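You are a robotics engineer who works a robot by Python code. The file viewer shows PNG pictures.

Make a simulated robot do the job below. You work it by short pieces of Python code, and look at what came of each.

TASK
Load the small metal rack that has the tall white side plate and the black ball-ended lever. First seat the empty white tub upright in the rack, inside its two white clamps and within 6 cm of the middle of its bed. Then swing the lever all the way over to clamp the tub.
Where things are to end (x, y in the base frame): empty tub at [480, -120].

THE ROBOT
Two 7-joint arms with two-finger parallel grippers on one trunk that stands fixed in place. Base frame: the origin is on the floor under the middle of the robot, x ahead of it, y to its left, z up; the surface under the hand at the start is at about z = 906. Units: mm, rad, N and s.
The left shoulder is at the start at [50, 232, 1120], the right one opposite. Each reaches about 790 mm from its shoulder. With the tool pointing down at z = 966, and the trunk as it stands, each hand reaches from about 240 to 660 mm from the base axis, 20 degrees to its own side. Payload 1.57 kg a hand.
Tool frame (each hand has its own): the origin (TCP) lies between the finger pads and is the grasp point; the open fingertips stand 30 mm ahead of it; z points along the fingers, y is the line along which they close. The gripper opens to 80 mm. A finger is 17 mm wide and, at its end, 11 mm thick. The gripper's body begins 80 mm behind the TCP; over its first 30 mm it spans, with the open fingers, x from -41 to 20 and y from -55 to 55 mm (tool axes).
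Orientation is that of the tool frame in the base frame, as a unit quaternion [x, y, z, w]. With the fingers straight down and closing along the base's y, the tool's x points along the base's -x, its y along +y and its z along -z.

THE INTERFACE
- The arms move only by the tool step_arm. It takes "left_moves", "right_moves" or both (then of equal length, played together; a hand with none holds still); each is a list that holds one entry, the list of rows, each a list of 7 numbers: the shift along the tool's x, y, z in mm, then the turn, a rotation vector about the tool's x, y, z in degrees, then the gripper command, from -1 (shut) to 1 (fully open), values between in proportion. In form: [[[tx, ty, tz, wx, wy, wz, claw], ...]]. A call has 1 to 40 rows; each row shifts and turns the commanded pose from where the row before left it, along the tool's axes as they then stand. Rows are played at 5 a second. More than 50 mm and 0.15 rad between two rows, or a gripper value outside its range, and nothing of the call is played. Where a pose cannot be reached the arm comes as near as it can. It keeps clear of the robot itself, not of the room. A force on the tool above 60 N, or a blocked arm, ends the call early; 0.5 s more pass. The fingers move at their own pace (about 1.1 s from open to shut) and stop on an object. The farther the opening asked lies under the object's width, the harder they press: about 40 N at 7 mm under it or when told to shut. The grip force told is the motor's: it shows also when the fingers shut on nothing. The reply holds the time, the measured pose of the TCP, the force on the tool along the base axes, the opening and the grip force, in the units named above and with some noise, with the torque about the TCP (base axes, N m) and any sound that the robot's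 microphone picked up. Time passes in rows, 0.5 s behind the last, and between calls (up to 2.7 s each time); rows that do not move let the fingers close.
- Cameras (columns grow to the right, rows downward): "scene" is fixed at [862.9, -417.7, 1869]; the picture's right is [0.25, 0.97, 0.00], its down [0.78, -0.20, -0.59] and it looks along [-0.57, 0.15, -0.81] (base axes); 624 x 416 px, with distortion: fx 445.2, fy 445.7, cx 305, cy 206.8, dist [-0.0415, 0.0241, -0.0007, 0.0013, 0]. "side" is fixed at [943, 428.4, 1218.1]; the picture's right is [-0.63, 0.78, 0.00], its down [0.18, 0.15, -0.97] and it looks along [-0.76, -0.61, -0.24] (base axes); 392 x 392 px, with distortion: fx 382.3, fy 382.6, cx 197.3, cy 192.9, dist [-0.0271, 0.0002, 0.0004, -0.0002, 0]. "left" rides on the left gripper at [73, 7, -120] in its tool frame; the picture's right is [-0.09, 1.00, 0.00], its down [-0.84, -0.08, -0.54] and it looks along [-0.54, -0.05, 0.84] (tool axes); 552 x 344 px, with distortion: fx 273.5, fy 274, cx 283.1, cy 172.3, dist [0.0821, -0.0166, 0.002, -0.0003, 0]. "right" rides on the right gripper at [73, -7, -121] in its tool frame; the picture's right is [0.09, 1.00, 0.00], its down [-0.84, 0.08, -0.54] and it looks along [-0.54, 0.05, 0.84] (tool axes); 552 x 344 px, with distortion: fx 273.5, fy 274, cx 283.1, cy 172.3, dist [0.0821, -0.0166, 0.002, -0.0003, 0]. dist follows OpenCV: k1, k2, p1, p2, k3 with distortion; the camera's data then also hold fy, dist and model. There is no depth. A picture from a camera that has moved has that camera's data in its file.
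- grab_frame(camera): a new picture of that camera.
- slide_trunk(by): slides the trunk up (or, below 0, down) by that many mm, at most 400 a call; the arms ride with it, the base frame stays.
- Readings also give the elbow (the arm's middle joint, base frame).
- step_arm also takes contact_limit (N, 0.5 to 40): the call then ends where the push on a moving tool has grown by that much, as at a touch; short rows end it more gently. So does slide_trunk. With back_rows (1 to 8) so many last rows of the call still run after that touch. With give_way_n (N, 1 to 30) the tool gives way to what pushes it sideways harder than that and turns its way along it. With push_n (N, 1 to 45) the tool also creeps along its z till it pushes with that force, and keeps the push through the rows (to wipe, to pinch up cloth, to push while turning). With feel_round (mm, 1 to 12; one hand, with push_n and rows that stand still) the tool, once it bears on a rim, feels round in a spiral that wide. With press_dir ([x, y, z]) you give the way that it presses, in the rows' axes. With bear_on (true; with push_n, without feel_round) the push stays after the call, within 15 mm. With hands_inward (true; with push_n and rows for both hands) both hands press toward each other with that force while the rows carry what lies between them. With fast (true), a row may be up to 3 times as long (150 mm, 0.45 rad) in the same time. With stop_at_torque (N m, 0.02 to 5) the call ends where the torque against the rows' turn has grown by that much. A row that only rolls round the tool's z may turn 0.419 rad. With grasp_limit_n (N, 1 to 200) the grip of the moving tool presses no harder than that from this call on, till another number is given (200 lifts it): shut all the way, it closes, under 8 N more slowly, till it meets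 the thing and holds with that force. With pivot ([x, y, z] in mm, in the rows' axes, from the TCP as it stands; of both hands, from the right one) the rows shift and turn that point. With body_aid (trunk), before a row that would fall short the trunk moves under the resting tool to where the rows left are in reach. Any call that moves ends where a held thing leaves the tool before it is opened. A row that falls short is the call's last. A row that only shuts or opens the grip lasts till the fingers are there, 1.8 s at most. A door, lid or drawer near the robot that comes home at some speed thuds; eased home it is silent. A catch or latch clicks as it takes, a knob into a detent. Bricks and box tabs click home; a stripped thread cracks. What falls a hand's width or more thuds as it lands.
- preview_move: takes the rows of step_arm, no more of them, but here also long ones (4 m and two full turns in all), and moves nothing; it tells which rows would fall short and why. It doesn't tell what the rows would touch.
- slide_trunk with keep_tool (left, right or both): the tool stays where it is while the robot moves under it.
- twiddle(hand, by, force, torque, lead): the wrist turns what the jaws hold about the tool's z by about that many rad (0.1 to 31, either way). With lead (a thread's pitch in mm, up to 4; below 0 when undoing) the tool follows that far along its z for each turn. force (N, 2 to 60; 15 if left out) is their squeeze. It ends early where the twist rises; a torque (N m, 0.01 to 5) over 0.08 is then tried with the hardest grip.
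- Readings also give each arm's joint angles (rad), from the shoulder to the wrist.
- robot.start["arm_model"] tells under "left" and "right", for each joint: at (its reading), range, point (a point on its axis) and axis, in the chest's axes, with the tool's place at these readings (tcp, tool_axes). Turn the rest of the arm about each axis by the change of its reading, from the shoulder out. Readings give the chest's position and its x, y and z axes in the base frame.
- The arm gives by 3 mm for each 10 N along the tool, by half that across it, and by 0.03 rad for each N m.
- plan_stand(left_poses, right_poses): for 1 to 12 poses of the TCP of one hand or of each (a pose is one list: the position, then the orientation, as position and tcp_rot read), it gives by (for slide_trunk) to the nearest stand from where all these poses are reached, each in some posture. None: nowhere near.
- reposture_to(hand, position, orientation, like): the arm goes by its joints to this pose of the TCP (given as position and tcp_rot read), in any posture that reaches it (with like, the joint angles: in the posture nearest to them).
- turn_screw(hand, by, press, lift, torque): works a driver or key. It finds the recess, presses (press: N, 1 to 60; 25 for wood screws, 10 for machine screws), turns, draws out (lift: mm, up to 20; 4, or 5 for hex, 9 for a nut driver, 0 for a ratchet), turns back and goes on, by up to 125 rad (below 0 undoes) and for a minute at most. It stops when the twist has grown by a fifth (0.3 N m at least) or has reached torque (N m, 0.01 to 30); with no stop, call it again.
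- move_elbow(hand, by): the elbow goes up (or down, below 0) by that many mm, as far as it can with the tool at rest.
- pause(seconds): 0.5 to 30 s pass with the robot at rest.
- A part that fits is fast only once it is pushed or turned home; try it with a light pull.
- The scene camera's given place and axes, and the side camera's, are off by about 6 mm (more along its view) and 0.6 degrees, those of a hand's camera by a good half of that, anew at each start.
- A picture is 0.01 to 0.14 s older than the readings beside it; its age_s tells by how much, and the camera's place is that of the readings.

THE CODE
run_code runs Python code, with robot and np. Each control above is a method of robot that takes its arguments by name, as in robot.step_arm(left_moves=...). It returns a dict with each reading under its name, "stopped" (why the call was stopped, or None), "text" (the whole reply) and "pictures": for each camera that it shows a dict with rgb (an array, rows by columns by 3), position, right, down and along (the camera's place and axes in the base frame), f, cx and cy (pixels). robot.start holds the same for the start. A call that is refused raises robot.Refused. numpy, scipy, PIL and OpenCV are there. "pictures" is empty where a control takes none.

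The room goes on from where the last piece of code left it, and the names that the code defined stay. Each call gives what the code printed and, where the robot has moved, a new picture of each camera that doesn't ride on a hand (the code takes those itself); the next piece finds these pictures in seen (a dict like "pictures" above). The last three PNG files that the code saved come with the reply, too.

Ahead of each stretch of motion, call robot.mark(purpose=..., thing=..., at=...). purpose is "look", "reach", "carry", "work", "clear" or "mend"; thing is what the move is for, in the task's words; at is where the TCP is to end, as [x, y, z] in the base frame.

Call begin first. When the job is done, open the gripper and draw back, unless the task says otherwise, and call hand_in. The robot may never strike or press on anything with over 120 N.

Request:
begin()

```text
The code runs in /workdir/runs/start0.
t: 0.0
left_position: [463.4, 97.0, 1165.7]
left_tcp_rot: [-0.001, 1.0, 0.001, 0.0]
left_contact_force: [0.7, -0.5, 0.6]
left_ft_torque: [0.02, -0.02, 0.0]
left_opening: 80.1
left_finger_force: 0.1
left_joint angles: [2.028, 0.297, -1.4, 1.171, -1.257, 2.005, -2.157]
left_elbow: [305.4, 297.3, 1247.4]
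right_position: [351.1, -212.9, 1174.6]
right_tcp_rot: [0.001, 1.0, 0.001, 0.0]
right_contact_force: [-0.3, 0.1, 1.3]
right_ft_torque: [0.02, -0.02, 0.02]
right_opening: 79.9
right_finger_force: 0.0
right_joint angles: [2.215, 0.81, -1.473, 1.756, -0.983, 2.011, -2.035]
right_elbow: [222.1, -433.8, 1250.7]
trunk travel left (down, up): [-288.0, 154.0]
chest position: [-0.4, 0.5, 1120.1]
chest axes: [[1.0, 0.0, 0.0], [0.0, 1.0, 0.0], [0.0, 0.0, 1.0]]
at 0 s; pictures: scene, side
```

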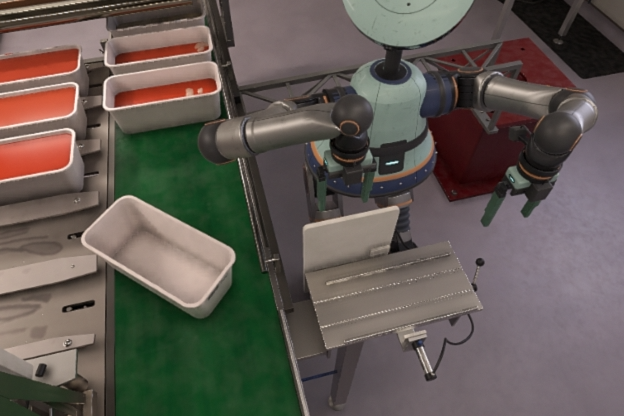

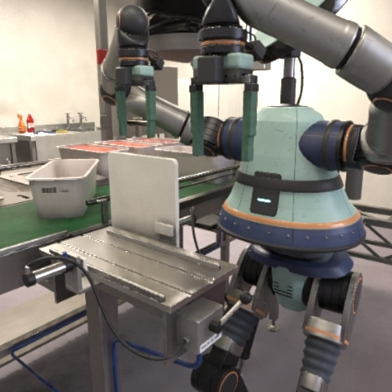

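```python
from PIL import Image
import cv2
print({k:v for k,v in robot.start.items() if k not in ('pictures','text')})
P={}
for c in ['scene','side','left','right']:
    r=robot.grab_frame(camera=c)
    P[c]=r['pictures'][c]
    print(c,{k:v for k,v in P[c].items() if k!='rgb'})
def save(p,name,s=2,box=None):
    im=Image.fromarray(np.asarray(p['rgb']).astype(np.uint8))
    if box: im=im.crop(box)
    im=im.resize((int(im.width*s),int(im.height*s)),Image.LANCZOS); im.save(name)
save(P['scene'],'scene.png',2.5);save(P['left'],'left.png',2.5);save(P['right'],'right.png',2.5)
```

```text
{'stopped': None, 't': 0.0, 'left_position': [463.4, 97.0, 1165.7], 'left_tcp_rot': [-0.001, 1.0, 0.001, 0.0], 'left_contact_force': [0.7, -0.5, 0.6], 'left_ft_torque': [0.02, -0.02, 0.0], 'left_opening': 80.1, 'left_finger_force': 0.1, 'left_joint angles': [2.028, 0.297, -1.4, 1.171, -1.257, 2.005, -2.157], 'left_elbow': [305.4, 297.3, 1247.4], 'right_position': [351.1, -212.9, 1174.6], 'right_tcp_rot': [0.001, 1.0, 0.001, 0.0], 'right_contact_force': [-0.3, 0.1, 1.3], 'right_ft_torque': [0.02, -0.02, 0.02], 'right_opening': 79.9, 'right_finger_force': 0.0, 'right_joint angles': [2.215, 0.81, -1.473, 1.756, -0.983, 2.011, -2.035], 'right_elbow': [222.1, -433.8, 1250.7], 'trunk travel left (down, up)': [-288.0, 154.0], 'chest position': [-0.4, 0.5, 1120.1], 'chest axes': [[1.0, 0.0, 0.0], [0.0, 1.0, 0.0], [0.0, 0.0, 1.0]], 'arm_model': {'left': {'at': [2.02755, 0.2974, -1.3994, 1.17146, -1.25734, 2.00608, -2.15723], 'range': [[-1.15192, 2.96706], [-0.40143, 2.56563], [-2.56563, 2.56563], [0.03491, 2.51327], [-2.86234, 2.86234], [-2.00713, 2.00713], [-3.00197, 3.00197]], 'point': [[50.0, 167.7, 0.0], [50.0, 232.1, 0.0], [125.8, 258.0, 37.3], [306.4, 299.6, 129.8], [366.6, 243.5, 173.9], [464.1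, 97.4, 255.8], [464.2, 97.4, 200.8]], 'axis': [[0.0, -1.0, 0.0], [-0.4411, 0.0, 0.8975], [-0.858, -0.2931, -0.4217], [0.4795, -0.1631, -0.8623], [-0.5031, 0.754, -0.4224], [0.8319, 0.555, 0.0], [-0.0004, 0.0006, 1.0]], 'slides': [False, False, False, False, False, False, False], 'tcp': [464.2, 97.3, 45.8], 'tool_axes': [[-1.0, -0.002, -0.0004], [-0.002, 1.0, -0.0006], [0.0004, -0.0006, -1.0]]}, 'right': {'at': [2.21465, 0.81001, -1.47236, 1.75615, -0.98262, 2.00992, -2.03488], 'range': [[-1.15192, 2.96706], [-0.40143, 2.56563], [-2.56563, 2.56563], [0.03491, 2.51327], [-2.86234, 2.86234], [-2.00713, 2.00713], [-3.00197, 3.00197]], 'point': [[50.0, -167.7, 0.0], [50.0, -232.1, 0.0], [98.7, -296.1, 36.6], [222.7, -431.7, 132.1], [272.6, -369.7, 181.0], [351.5, -213.2, 263.6], [351.5, -213.1, 208.6]], 'axis': [[0.0, -1.0, 0.0], [0.6003, 0.0, -0.7998], [0.5514, -0.7243, 0.4139], [-0.6543, -0.0677, 0.7532], [0.4071, 0.8078, 0.4263], [-0.8933, 0.4496, 0.0011], [-0.0005, 0.0016, -1.0]], 'slides': [False, False, False, False, False, False, False], 'tcp': [351.4, -212.8, 53.6], 'tool_axes': [[-1.0, 0.0022, 0.0005], [0.0022, 1.0, 0.0016], [-0.0005, 0.0016, -1.0]]}}}
scene {'position': array([ 862.9, -417.7, 1869. ]), 'right': array([0.2488, 0.9685, 0.    ]), 'down': array([ 0.7816, -0.2008, -0.5906]), 'along': array([-0.5721,  0.147 , -0.8069]), 'f': 445.2, 'cx': 305.0, 'cy': 206.8, 'fy': 445.7, 'dist': array([-0.0415,  0.0241, -0.0007,  0.0013,  0.    ]), 'model': 'radial', 'age_s': 0.043}
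side {'position': array([ 943. ,  428.4, 1218.1]), 'right': array([-0.6253,  0.7804,  0.    ]), 'down': array([ 0.185 ,  0.1483, -0.9715]), 'along': array([-0.7581, -0.6075, -0.2371]), 'f': 382.3, 'cx': 197.3, 'cy': 192.9, 'fy': 382.6, 'dist': array([-0.0271,  0.0002,  0.0004, -0.0002,  0.    ]), 'model': 'radial', 'age_s': 0.043}
left {'position': array([ 391.4,  105.1, 1286.1]), 'right': array([ 9.020e-02,  9.959e-01, -2.000e-04]), 'down': array([ 0.8372, -0.0758,  0.5417]), 'along': array([ 0.5394, -0.0491, -0.8406]), 'f': 273.5, 'cx': 283.1, 'cy': 172.3, 'fy': 274.0, 'dist': array([ 0.0821, -0.0166,  0.002 , -0.0003,  0.    ]), 'model': 'radial', 'age_s': 0.042}
right {'position': array([ 278.4, -219.9, 1293.4]), 'right': array([-0.0887,  0.996 ,  0.0022]), 'down': array([0.8375, 0.0734, 0.5414]), 'along': array([ 0.5391,  0.0499, -0.8407]), 'f': 273.5, 'cx': 283.1, 'cy': 172.3, 'fy': 274.0, 'dist': array([ 0.0821, -0.0166,  0.002 , -0.0003,  0.    ]), 'model': 'radial', 'age_s': 0.042}
at 0 s; pictures: scene.png, left.png, right.png
```

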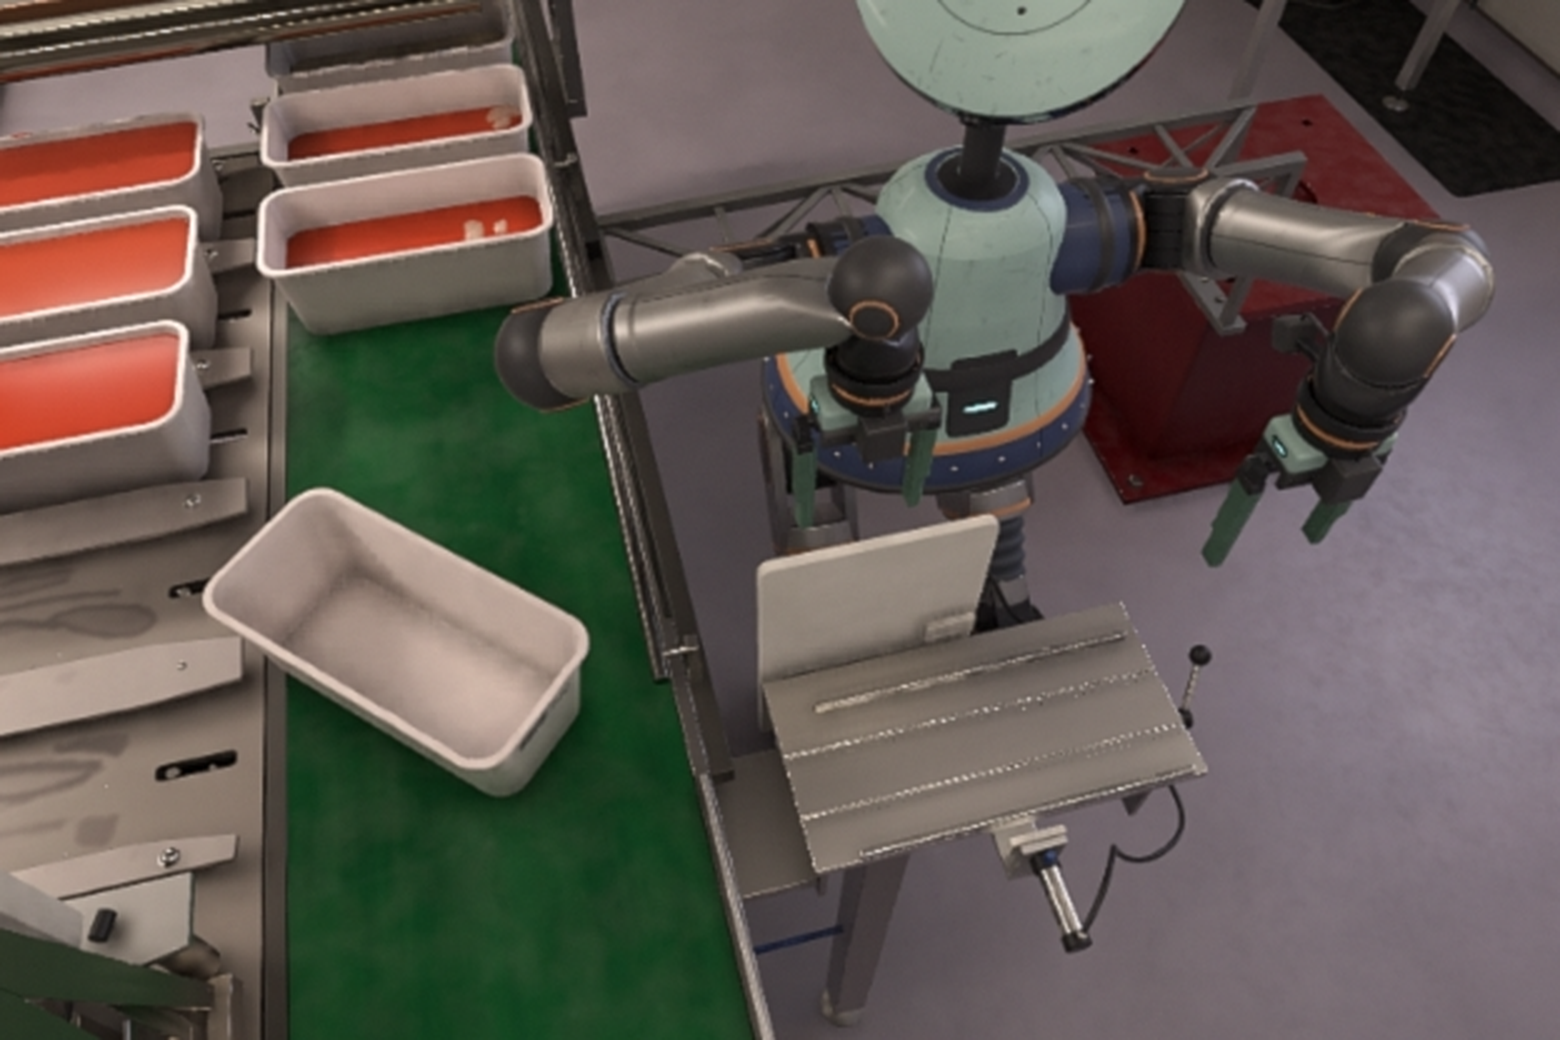

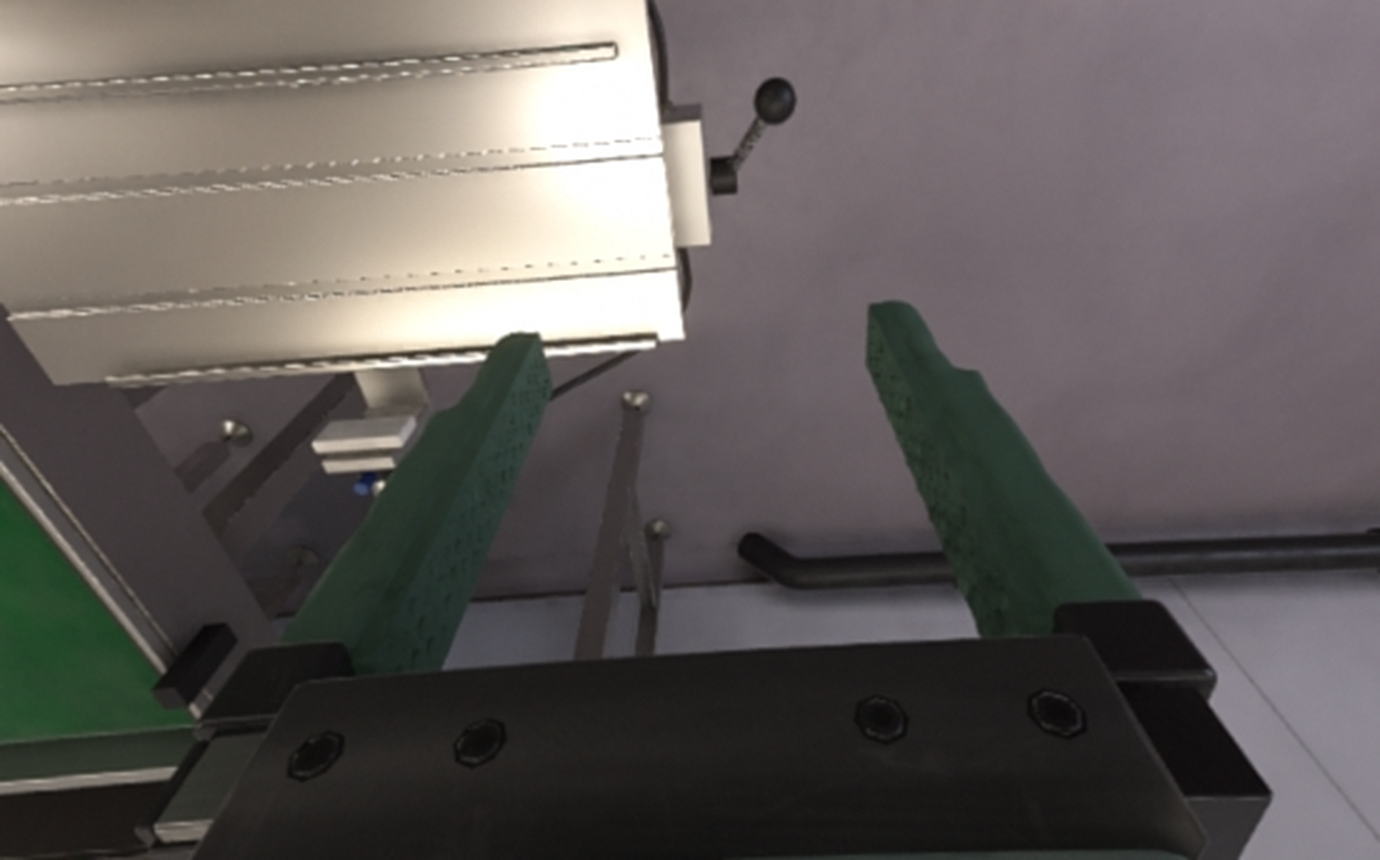

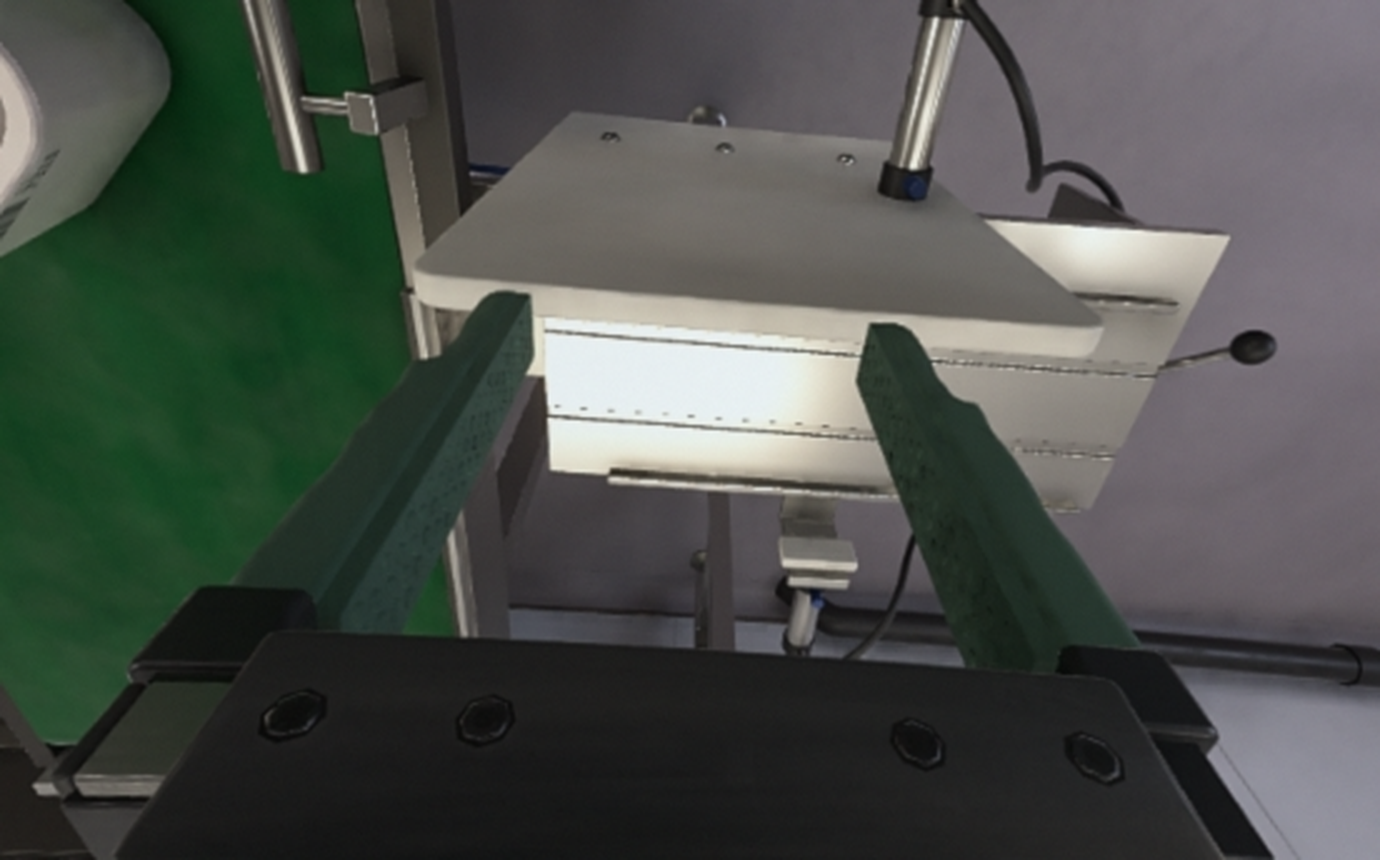

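```python
def avg(c,n=8):
    ims=[]
    for i in range(n):
        p=robot.grab_frame(camera=c)['pictures'][c]; ims.append(np.asarray(p['rgb']).astype(float))
    p=dict(p); p['rgb']=np.mean(ims,0).clip(0,255).astype(np.uint8); return p
for c in P: P[c]=avg(c)
save(P['side'],'side.png',4)
save(P['scene'],'a.png',6,(280,190,510,400))
save(P['scene'],'b.png',7,(65,175,285,335))
```

```text
at 0 s; pictures: side.png, a.png, b.png
```

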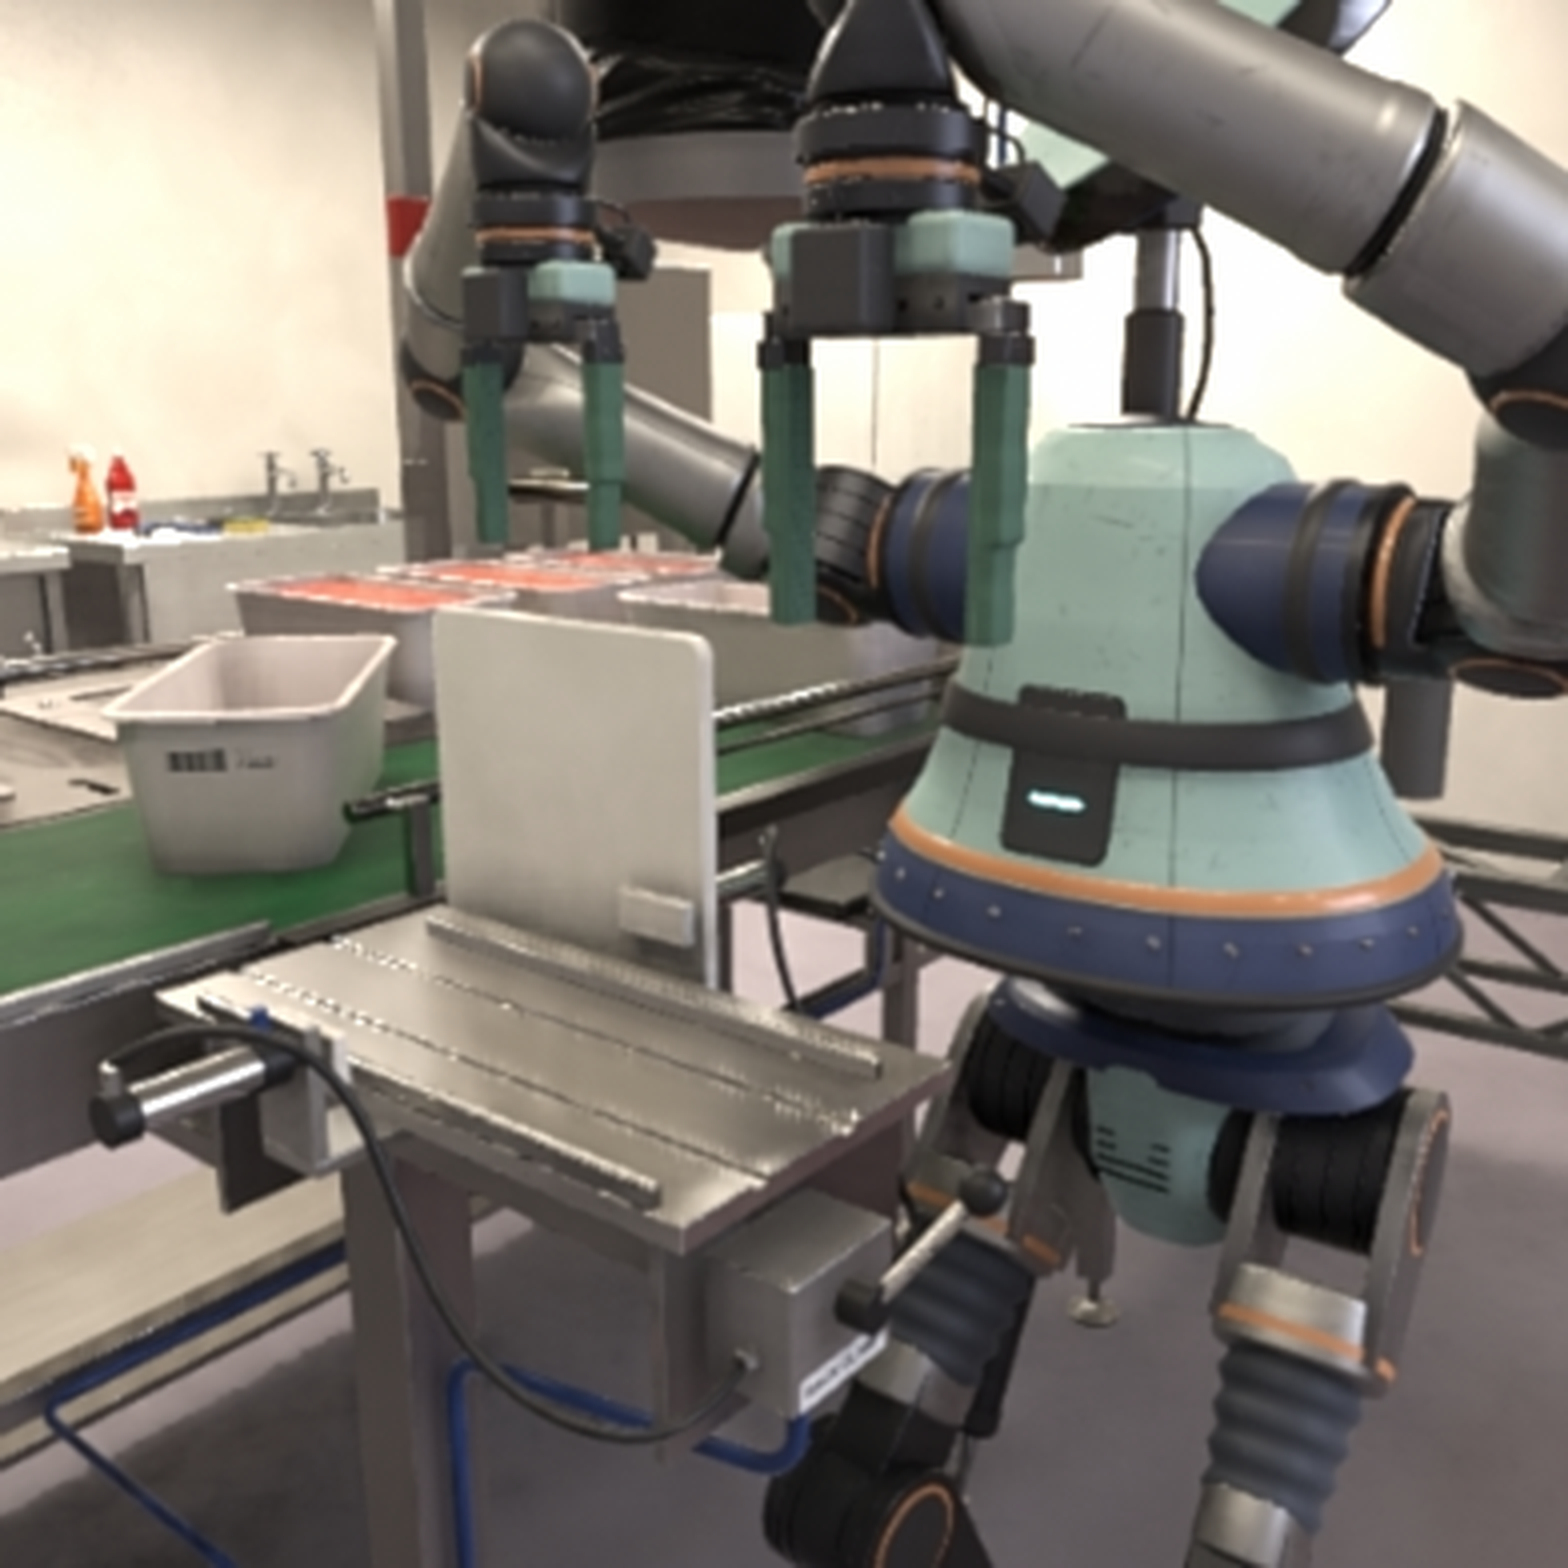

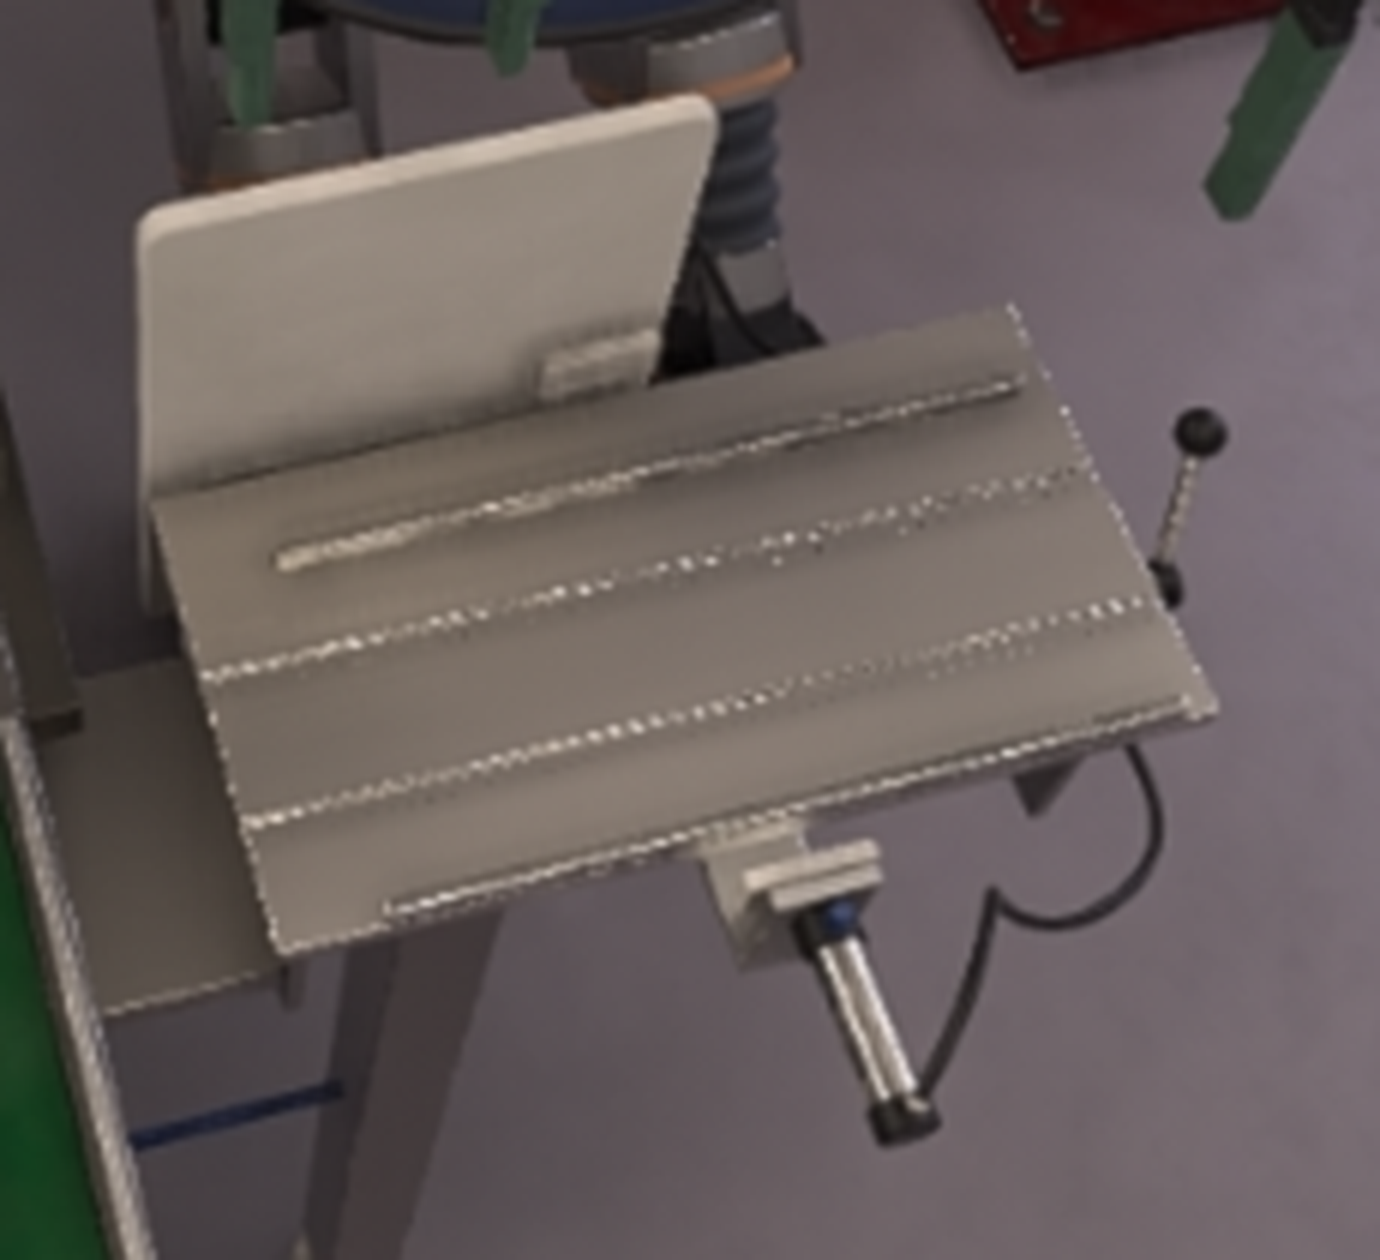

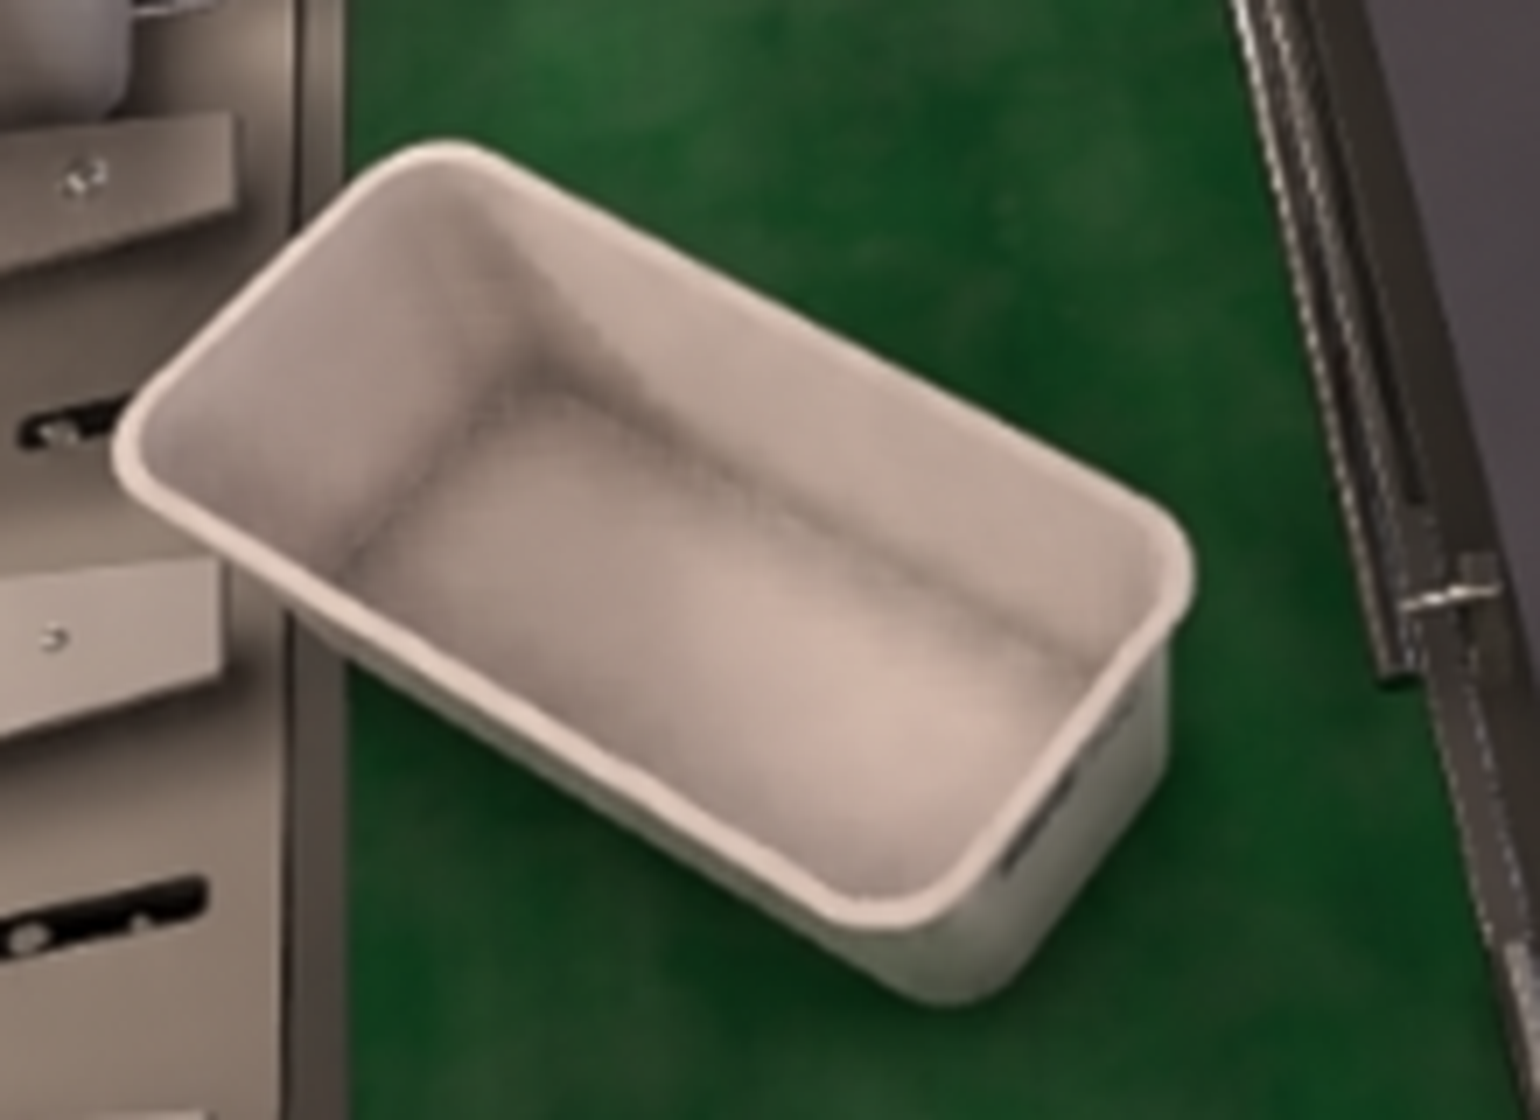

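```python
from scipy.spatial.transform import Rotation as Rot
from scipy.optimize import least_squares
np.set_printoptions(precision=1,suppress=True)
def K(p): return np.array([[p['f'],0,p['cx']],[0,p.get('fy',p['f']),p['cy']],[0,0,1.]])
def Rc(p): return np.array([p['right'],p['down'],p['along']])
def ray(p,uv):
    n=cv2.undistortPoints(np.array([[uv]],float),K(p),np.array(p['dist'],float))[0,0]
    d=Rc(p).T@np.array([n[0],n[1],1]); return np.array(p['position'],float),d/np.linalg.norm(d)
def proj(p,X):
    X=np.atleast_2d(np.array(X,float)); Xc=(X-p['position'])@Rc(p).T
    return cv2.projectPoints(Xc,np.zeros(3),np.zeros(3),K(p),np.array(p['dist'],float))[0][:,0]
def onz(p,uv,z):
    o,d=ray(p,uv); return o+d*(z-o[2])/d[2]
def tri(obs):
    A=np.zeros((3,3));b=np.zeros(3)
    for p,uv in obs:
        o,d=ray(p,uv);M=np.eye(3)-np.outer(d,d);A+=M;b+=M@o
    X=np.linalg.solve(A,b)
    return X,[ (proj(p,X)[0]-uv) for p,uv in obs]
def U(u,v,s,x0=0,y0=0): return np.array([u/s+x0-.5,v/s+y0-.5])
A=lambda u,v:U(u,v,6,280,190); B=lambda u,v:U(u,v,7,65,175); S=lambda u,v:U(u,v,4); H=lambda u,v:U(u,v,2.5)
feat={
'ball':{'scene':A(1201,432),'side':S(982,1191),'left':H(775,100),'right':H(1252,347)},
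'bedFL':{'scene':A(1217,711),'side':S(682,1230),'left':H(684,338),'right':H(1088,510)},
'bedNL':{'scene':A(1013,304),'side':S(950,1062),'right':H(1230,235)},
'bedFR':{'scene':A(281,952),'side':S(158,993),'left':H(55,384),'right':H(551,470)},
'hub':{'scene':A(1165,585),'side':S(858,1305),'left':H(724,175)},
'cylend':{'scene':A(903,1120),'side':S(117,1117),'right':H(797,650)},
'blue':{'scene':A(841,914),'side':S(260,1018),'left':H(364,486),'right':H(817,601)},
}
for k,v in feat.items(): print(k,tri([(P[c],uv) for c,uv in v.items()]))
for c in ['scene','side']:
    for h,pos in [('L',robot.start['left_position']),('R',robot.start['right_position'])]:
        print(c,h,(proj(P[c],[np.array(pos)+[0,s*45.5,-30] for s in (-1,1)])+.5)*(4 if c=='side' else 2.5))
```

```text
ball (array([444.3, 133.7, 898.2]), [array([-2.1, -0.3]), array([1.6, 1.1]), array([-0.2,  0.5]), array([1.2, 2.5])])
bedFL (array([564.4,  74.3, 913.9]), [array([-1.8,  0. ]), array([1. , 0.9]), array([-0.1,  1. ]), array([1.6, 1. ])])
bedNL (array([375.9,  74.1, 915.2]), [array([-2.6, -0.1]), array([1.9, 0.8]), array([1.3, 3.9])])
bedFR (array([ 563.6, -298.2,  914.5]), [array([-2.2,  0.1]), array([1.7, 0.8]), array([-1. ,  1.5]), array([2.1, 1.2])])
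hub (array([490.6, 106.5, 859.8]), [array([-2.2, -0.1]), array([ 2.7, -0.3]), array([1. , 3.5])])
cylend (array([ 683.9, -114.6,  949.8]), [array([-1.1,  0.8]), array([-0. , -0.6]), array([ 1.5, -0. ])])
blue (array([ 616.7, -114.2,  967.2]), [array([-1.8,  0.4]), array([1.5, 0.6]), array([-0. ,  1.2]), array([1.3, 0.9])])
scene L [[1206.1  551.3]
 [1306.5  528.3]]
scene R [[797.  513.1]
 [903.8 490.9]]
side L [[ 805.6  612.2]
 [1001.9  633.4]]
side R [[504.5 531.6]
 [616.2 540.2]]
at 0 s; pictures: none, as the robot has not moved
```

```python
save(P['side'],'a.png',10,(150,260,290,380))
save(P['left'],'b.png',10,(230,0,350,150))
save(P['side'],'c.png',10,(10,140,160,290))
```

```text
at 0 s; pictures: a.png, b.png, c.png
```

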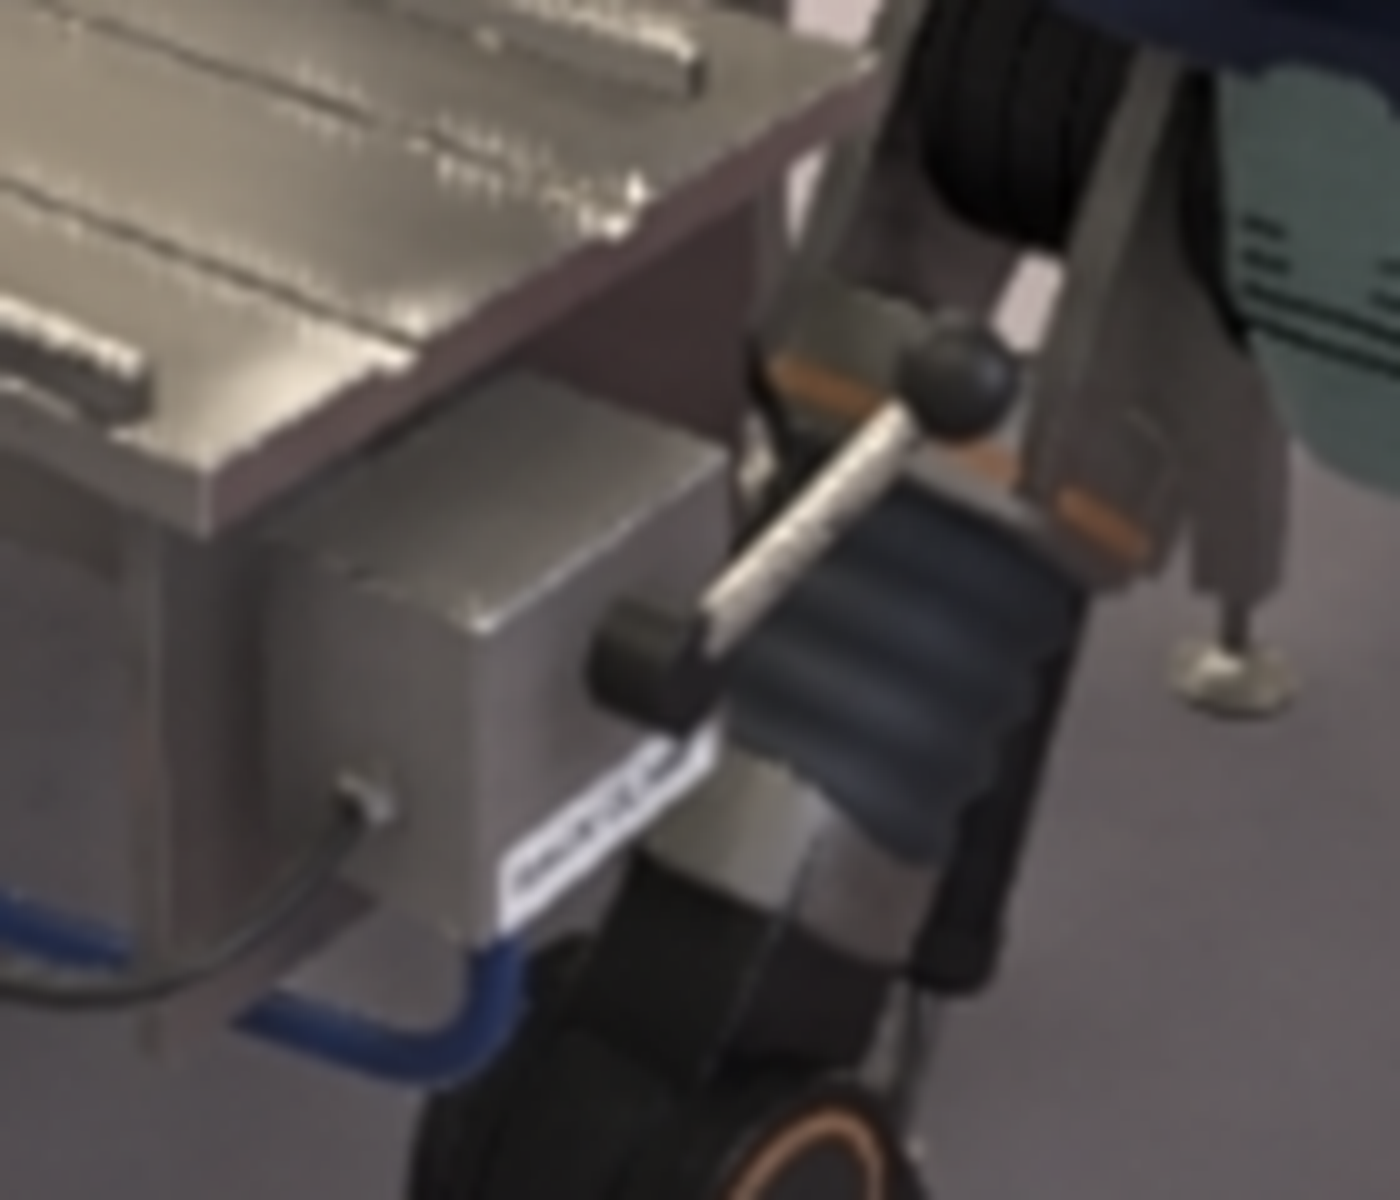

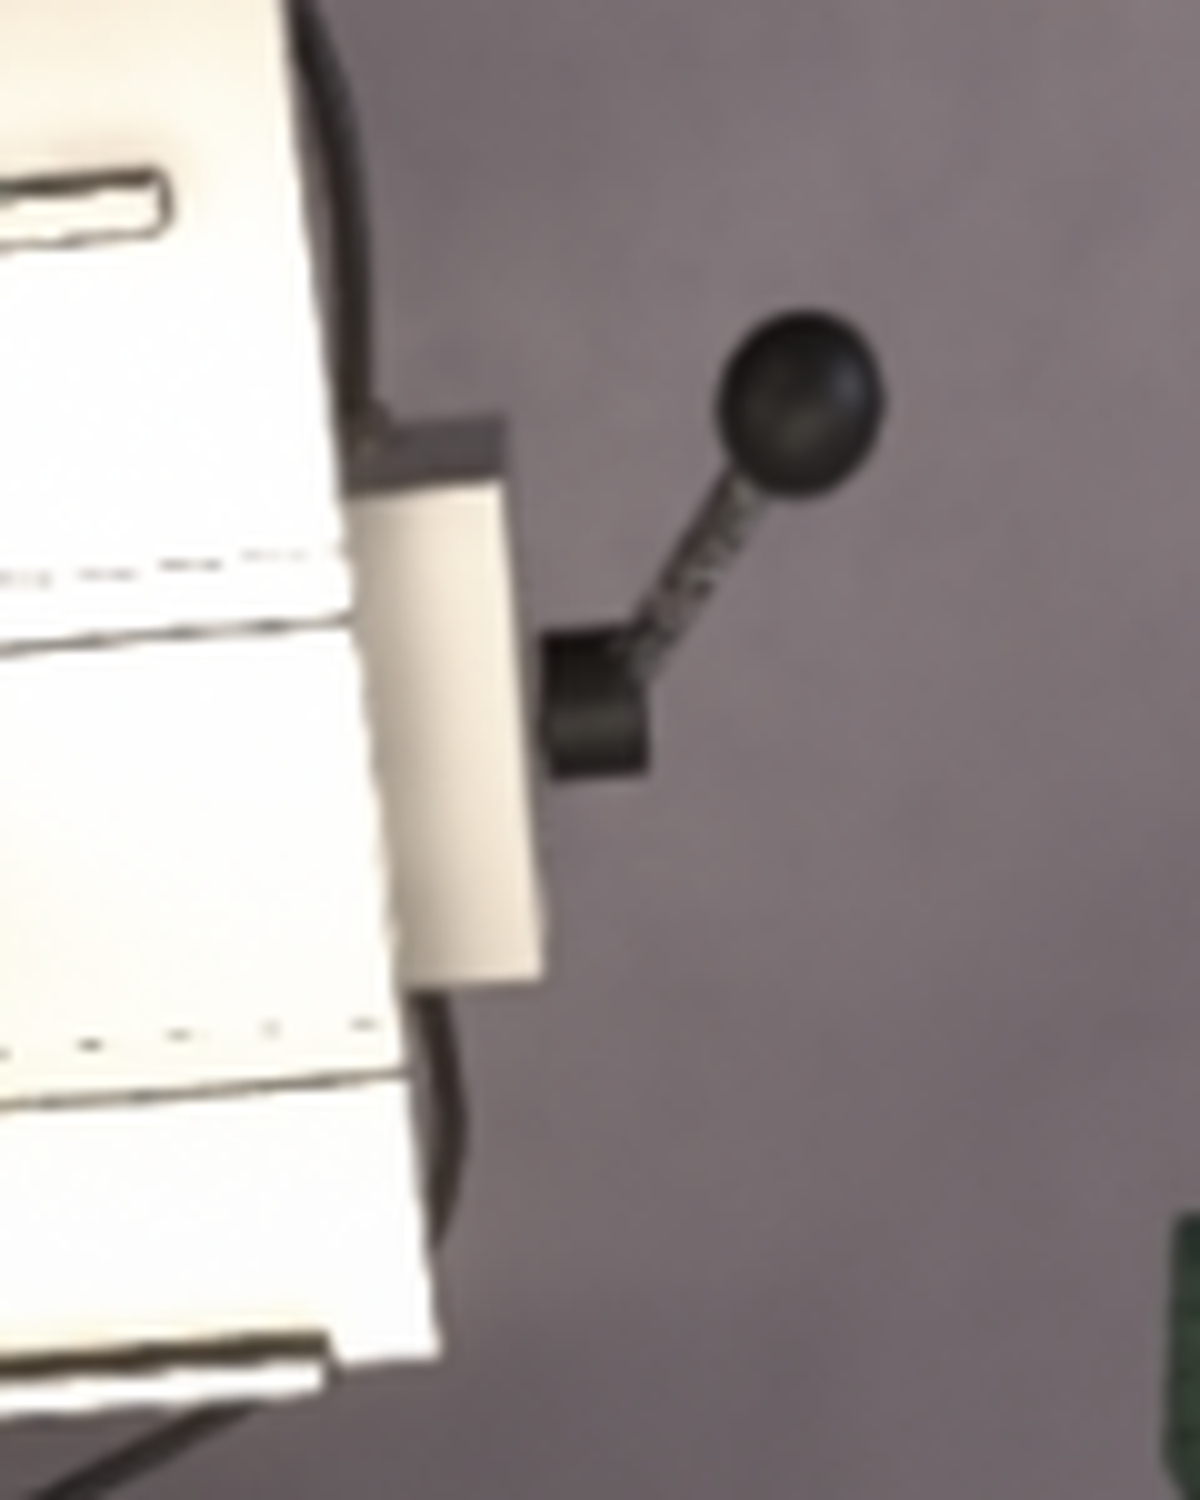

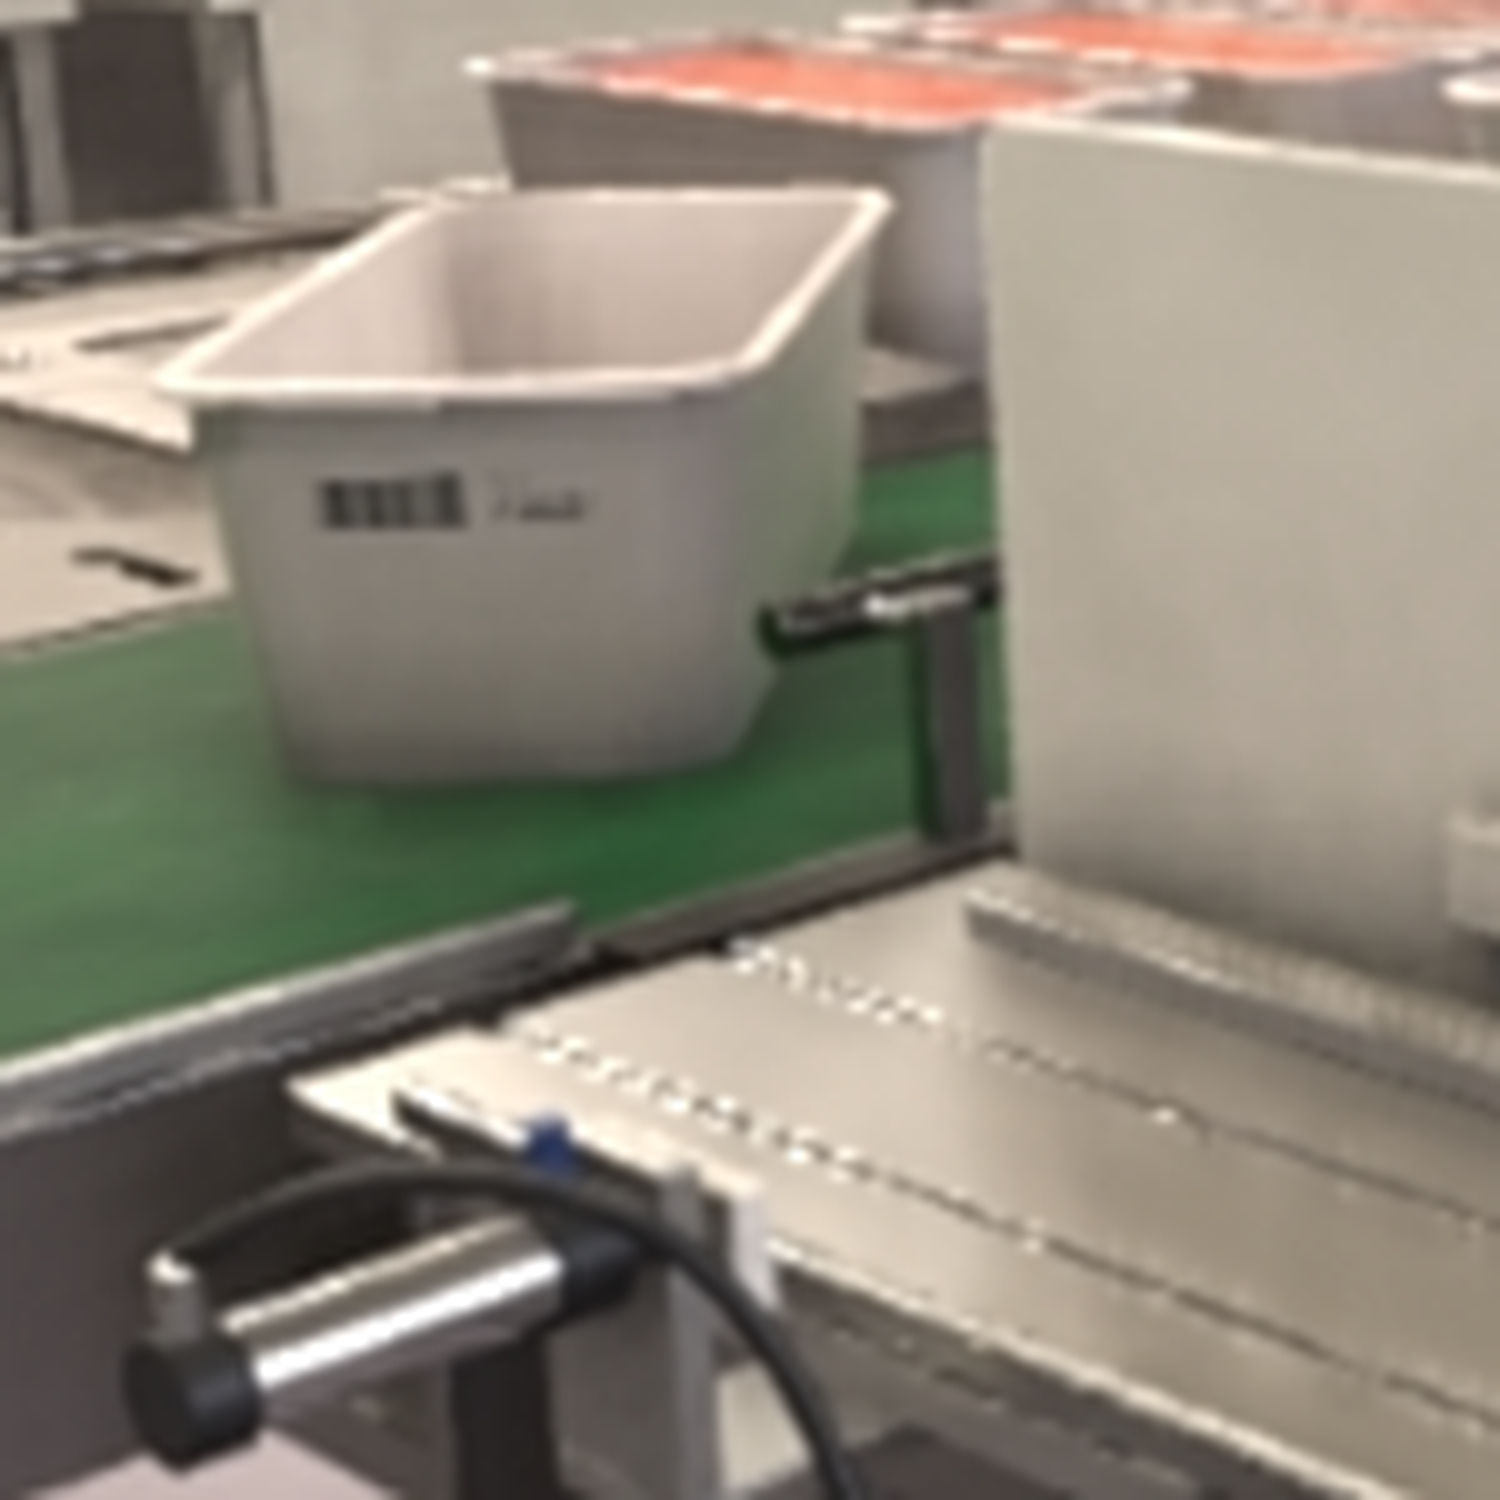

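```python
SA=lambda u,v:U(u,v,10,150,260); LB=lambda u,v:U(u,v,10,230,0); SC=lambda u,v:U(u,v,10,10,140)
feat={
'ball':{'scene':A(1201,432),'side':SA(957,378),'left':LB(800,403),'right':H(1252,347)},
'bedFL':{'scene':A(1218,711),'side':SA(205,474),'left':LB(442,1357),'right':H(1088,510)},
'bedNL':{'scene':A(1013,303),'side':SA(880,56),'right':H(1230,235)},
'bedFR':{'scene':A(280,953),'side':SC(285,1083),'left':H(55,384),'right':H(551,470)},
'blue':{'scene':A(841,914),'side':SC(550,1140),'left':H(364,486),'right':H(817,601)},
'boxF':{'side':SA(480,628),'left':LB(544,977)},
'boxN':{'side':SA(727,450),'left':LB(502,482)},
}
Lp=np.array(robot.start['left_position']);Rp=np.array(robot.start['right_position'])
known=[(Lp+[0,-45.5,-30],{'scene':A(1232,203),'side':S(793,621)}),
(Lp+[0,45.5,-30],{'scene':H(1316,537),'side':S(990,643)}),
(Rp+[0,-45.5,-30],{'scene':A(250,116),'side':S(492,542)}),
(Rp+[0,45.5,-30],{'scene':A(510,64),'side':S(605,549)})]
cams=['scene','side','left','right']
def adj(p,x):
    q=dict(p);R=Rc(p); R2=Rot.from_rotvec(np.radians(x[3:])).as_matrix()@R
    q['position']=np.array(p['position'])+R.T@x[:3];q['right'],q['down'],q['along']=R2;return q
names=list(feat)
X0=np.array([tri([(P[c],uv) for c,uv in feat[k].items()])[0] for k in names])
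def res(x):
    C={c:adj(P[c],x[6*i:6*i+6]) for i,c in enumerate(cams)};X=x[24:].reshape(-1,3);r=[]
    for i,c in enumerate(cams):
        s=1 if i<2 else .55
        r+=list(x[6*i:6*i+3]/(np.array([4,4,6])*s))+list(x[6*i+3:6*i+6]/(.4*s))
    for k,Xk in zip(names,X):
        for c,uv in feat[k].items(): r+=list((proj(C[c],Xk)[0]-uv)/.5)
    for Xk,o in known:
        for c,uv in o.items(): r+=list((proj(C[c],Xk)[0]-uv)/.8)
    r+=[(X[1,2]-X[2,2])/.3,(X[1,2]-X[3,2])/.3,(X[5,2]-X[6,2])/.3]
    return np.array(r)
sol=least_squares(res,np.r_[np.zeros(24),X0.ravel()])
print(sol.cost,len(sol.fun));CX={c:sol.x[6*i:6*i+6] for i,c in enumerate(cams)}
for c in cams: print(c,CX[c].round(2).tolist())
C={c:adj(P[c],CX[c]) for c in cams}
for k,Xk in zip(names,sol.x[24:].reshape(-1,3)): print(k,Xk)
print(sol.fun[24:])
```

```text
13.799250674189167 89
scene [-0.53, -4.37, -2.61, -0.17, 0.38, -0.0]
side [0.18, -2.05, 4.33, -0.19, -0.43, -0.0]
left [-1.24, -0.75, -6.94, -0.08, 0.1, 0.19]
right [1.56, 0.36, -3.73, -0.03, -0.16, -0.11]
ball [438.7 132.2 903.1]
bedFL [558.8  73.2 919.1]
bedNL [369.2  73.  919.2]
bedFR [ 557.9 -299.1  919.2]
blue [ 610.3 -115.2  972.5]
boxF [516.   92.7 879.5]
boxN [447.9  92.8 879.6]
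[ 0.1 -0.  -0.2 -0.   0.3 -0.6 -0.3  0.6  0.8  0.5 -0.6 -0.5 -0.6  0.2
  1.  -0.7 -1.3  0.3  0.4  0.5  0.3  0.4  0.1 -0.1  0.8  1.  -0.   0.4
 -0.5  0.1  0.5  0.2  0.1 -0.3 -0.   0.1 -0.2 -0.4 -0.  -0.3  0.1  0.1
 -0.2  0.4  0.  -0.2  0.3  0.2  0.2  0.1 -0.7 -0.   0.4  0.1  0.4 -0.8
 -0.3 -1.  -0.5 -1.  -0.5 -0.4 -0.1 -0.1 -0.1]
at 0 s; pictures: none, as the robot has not moved
```

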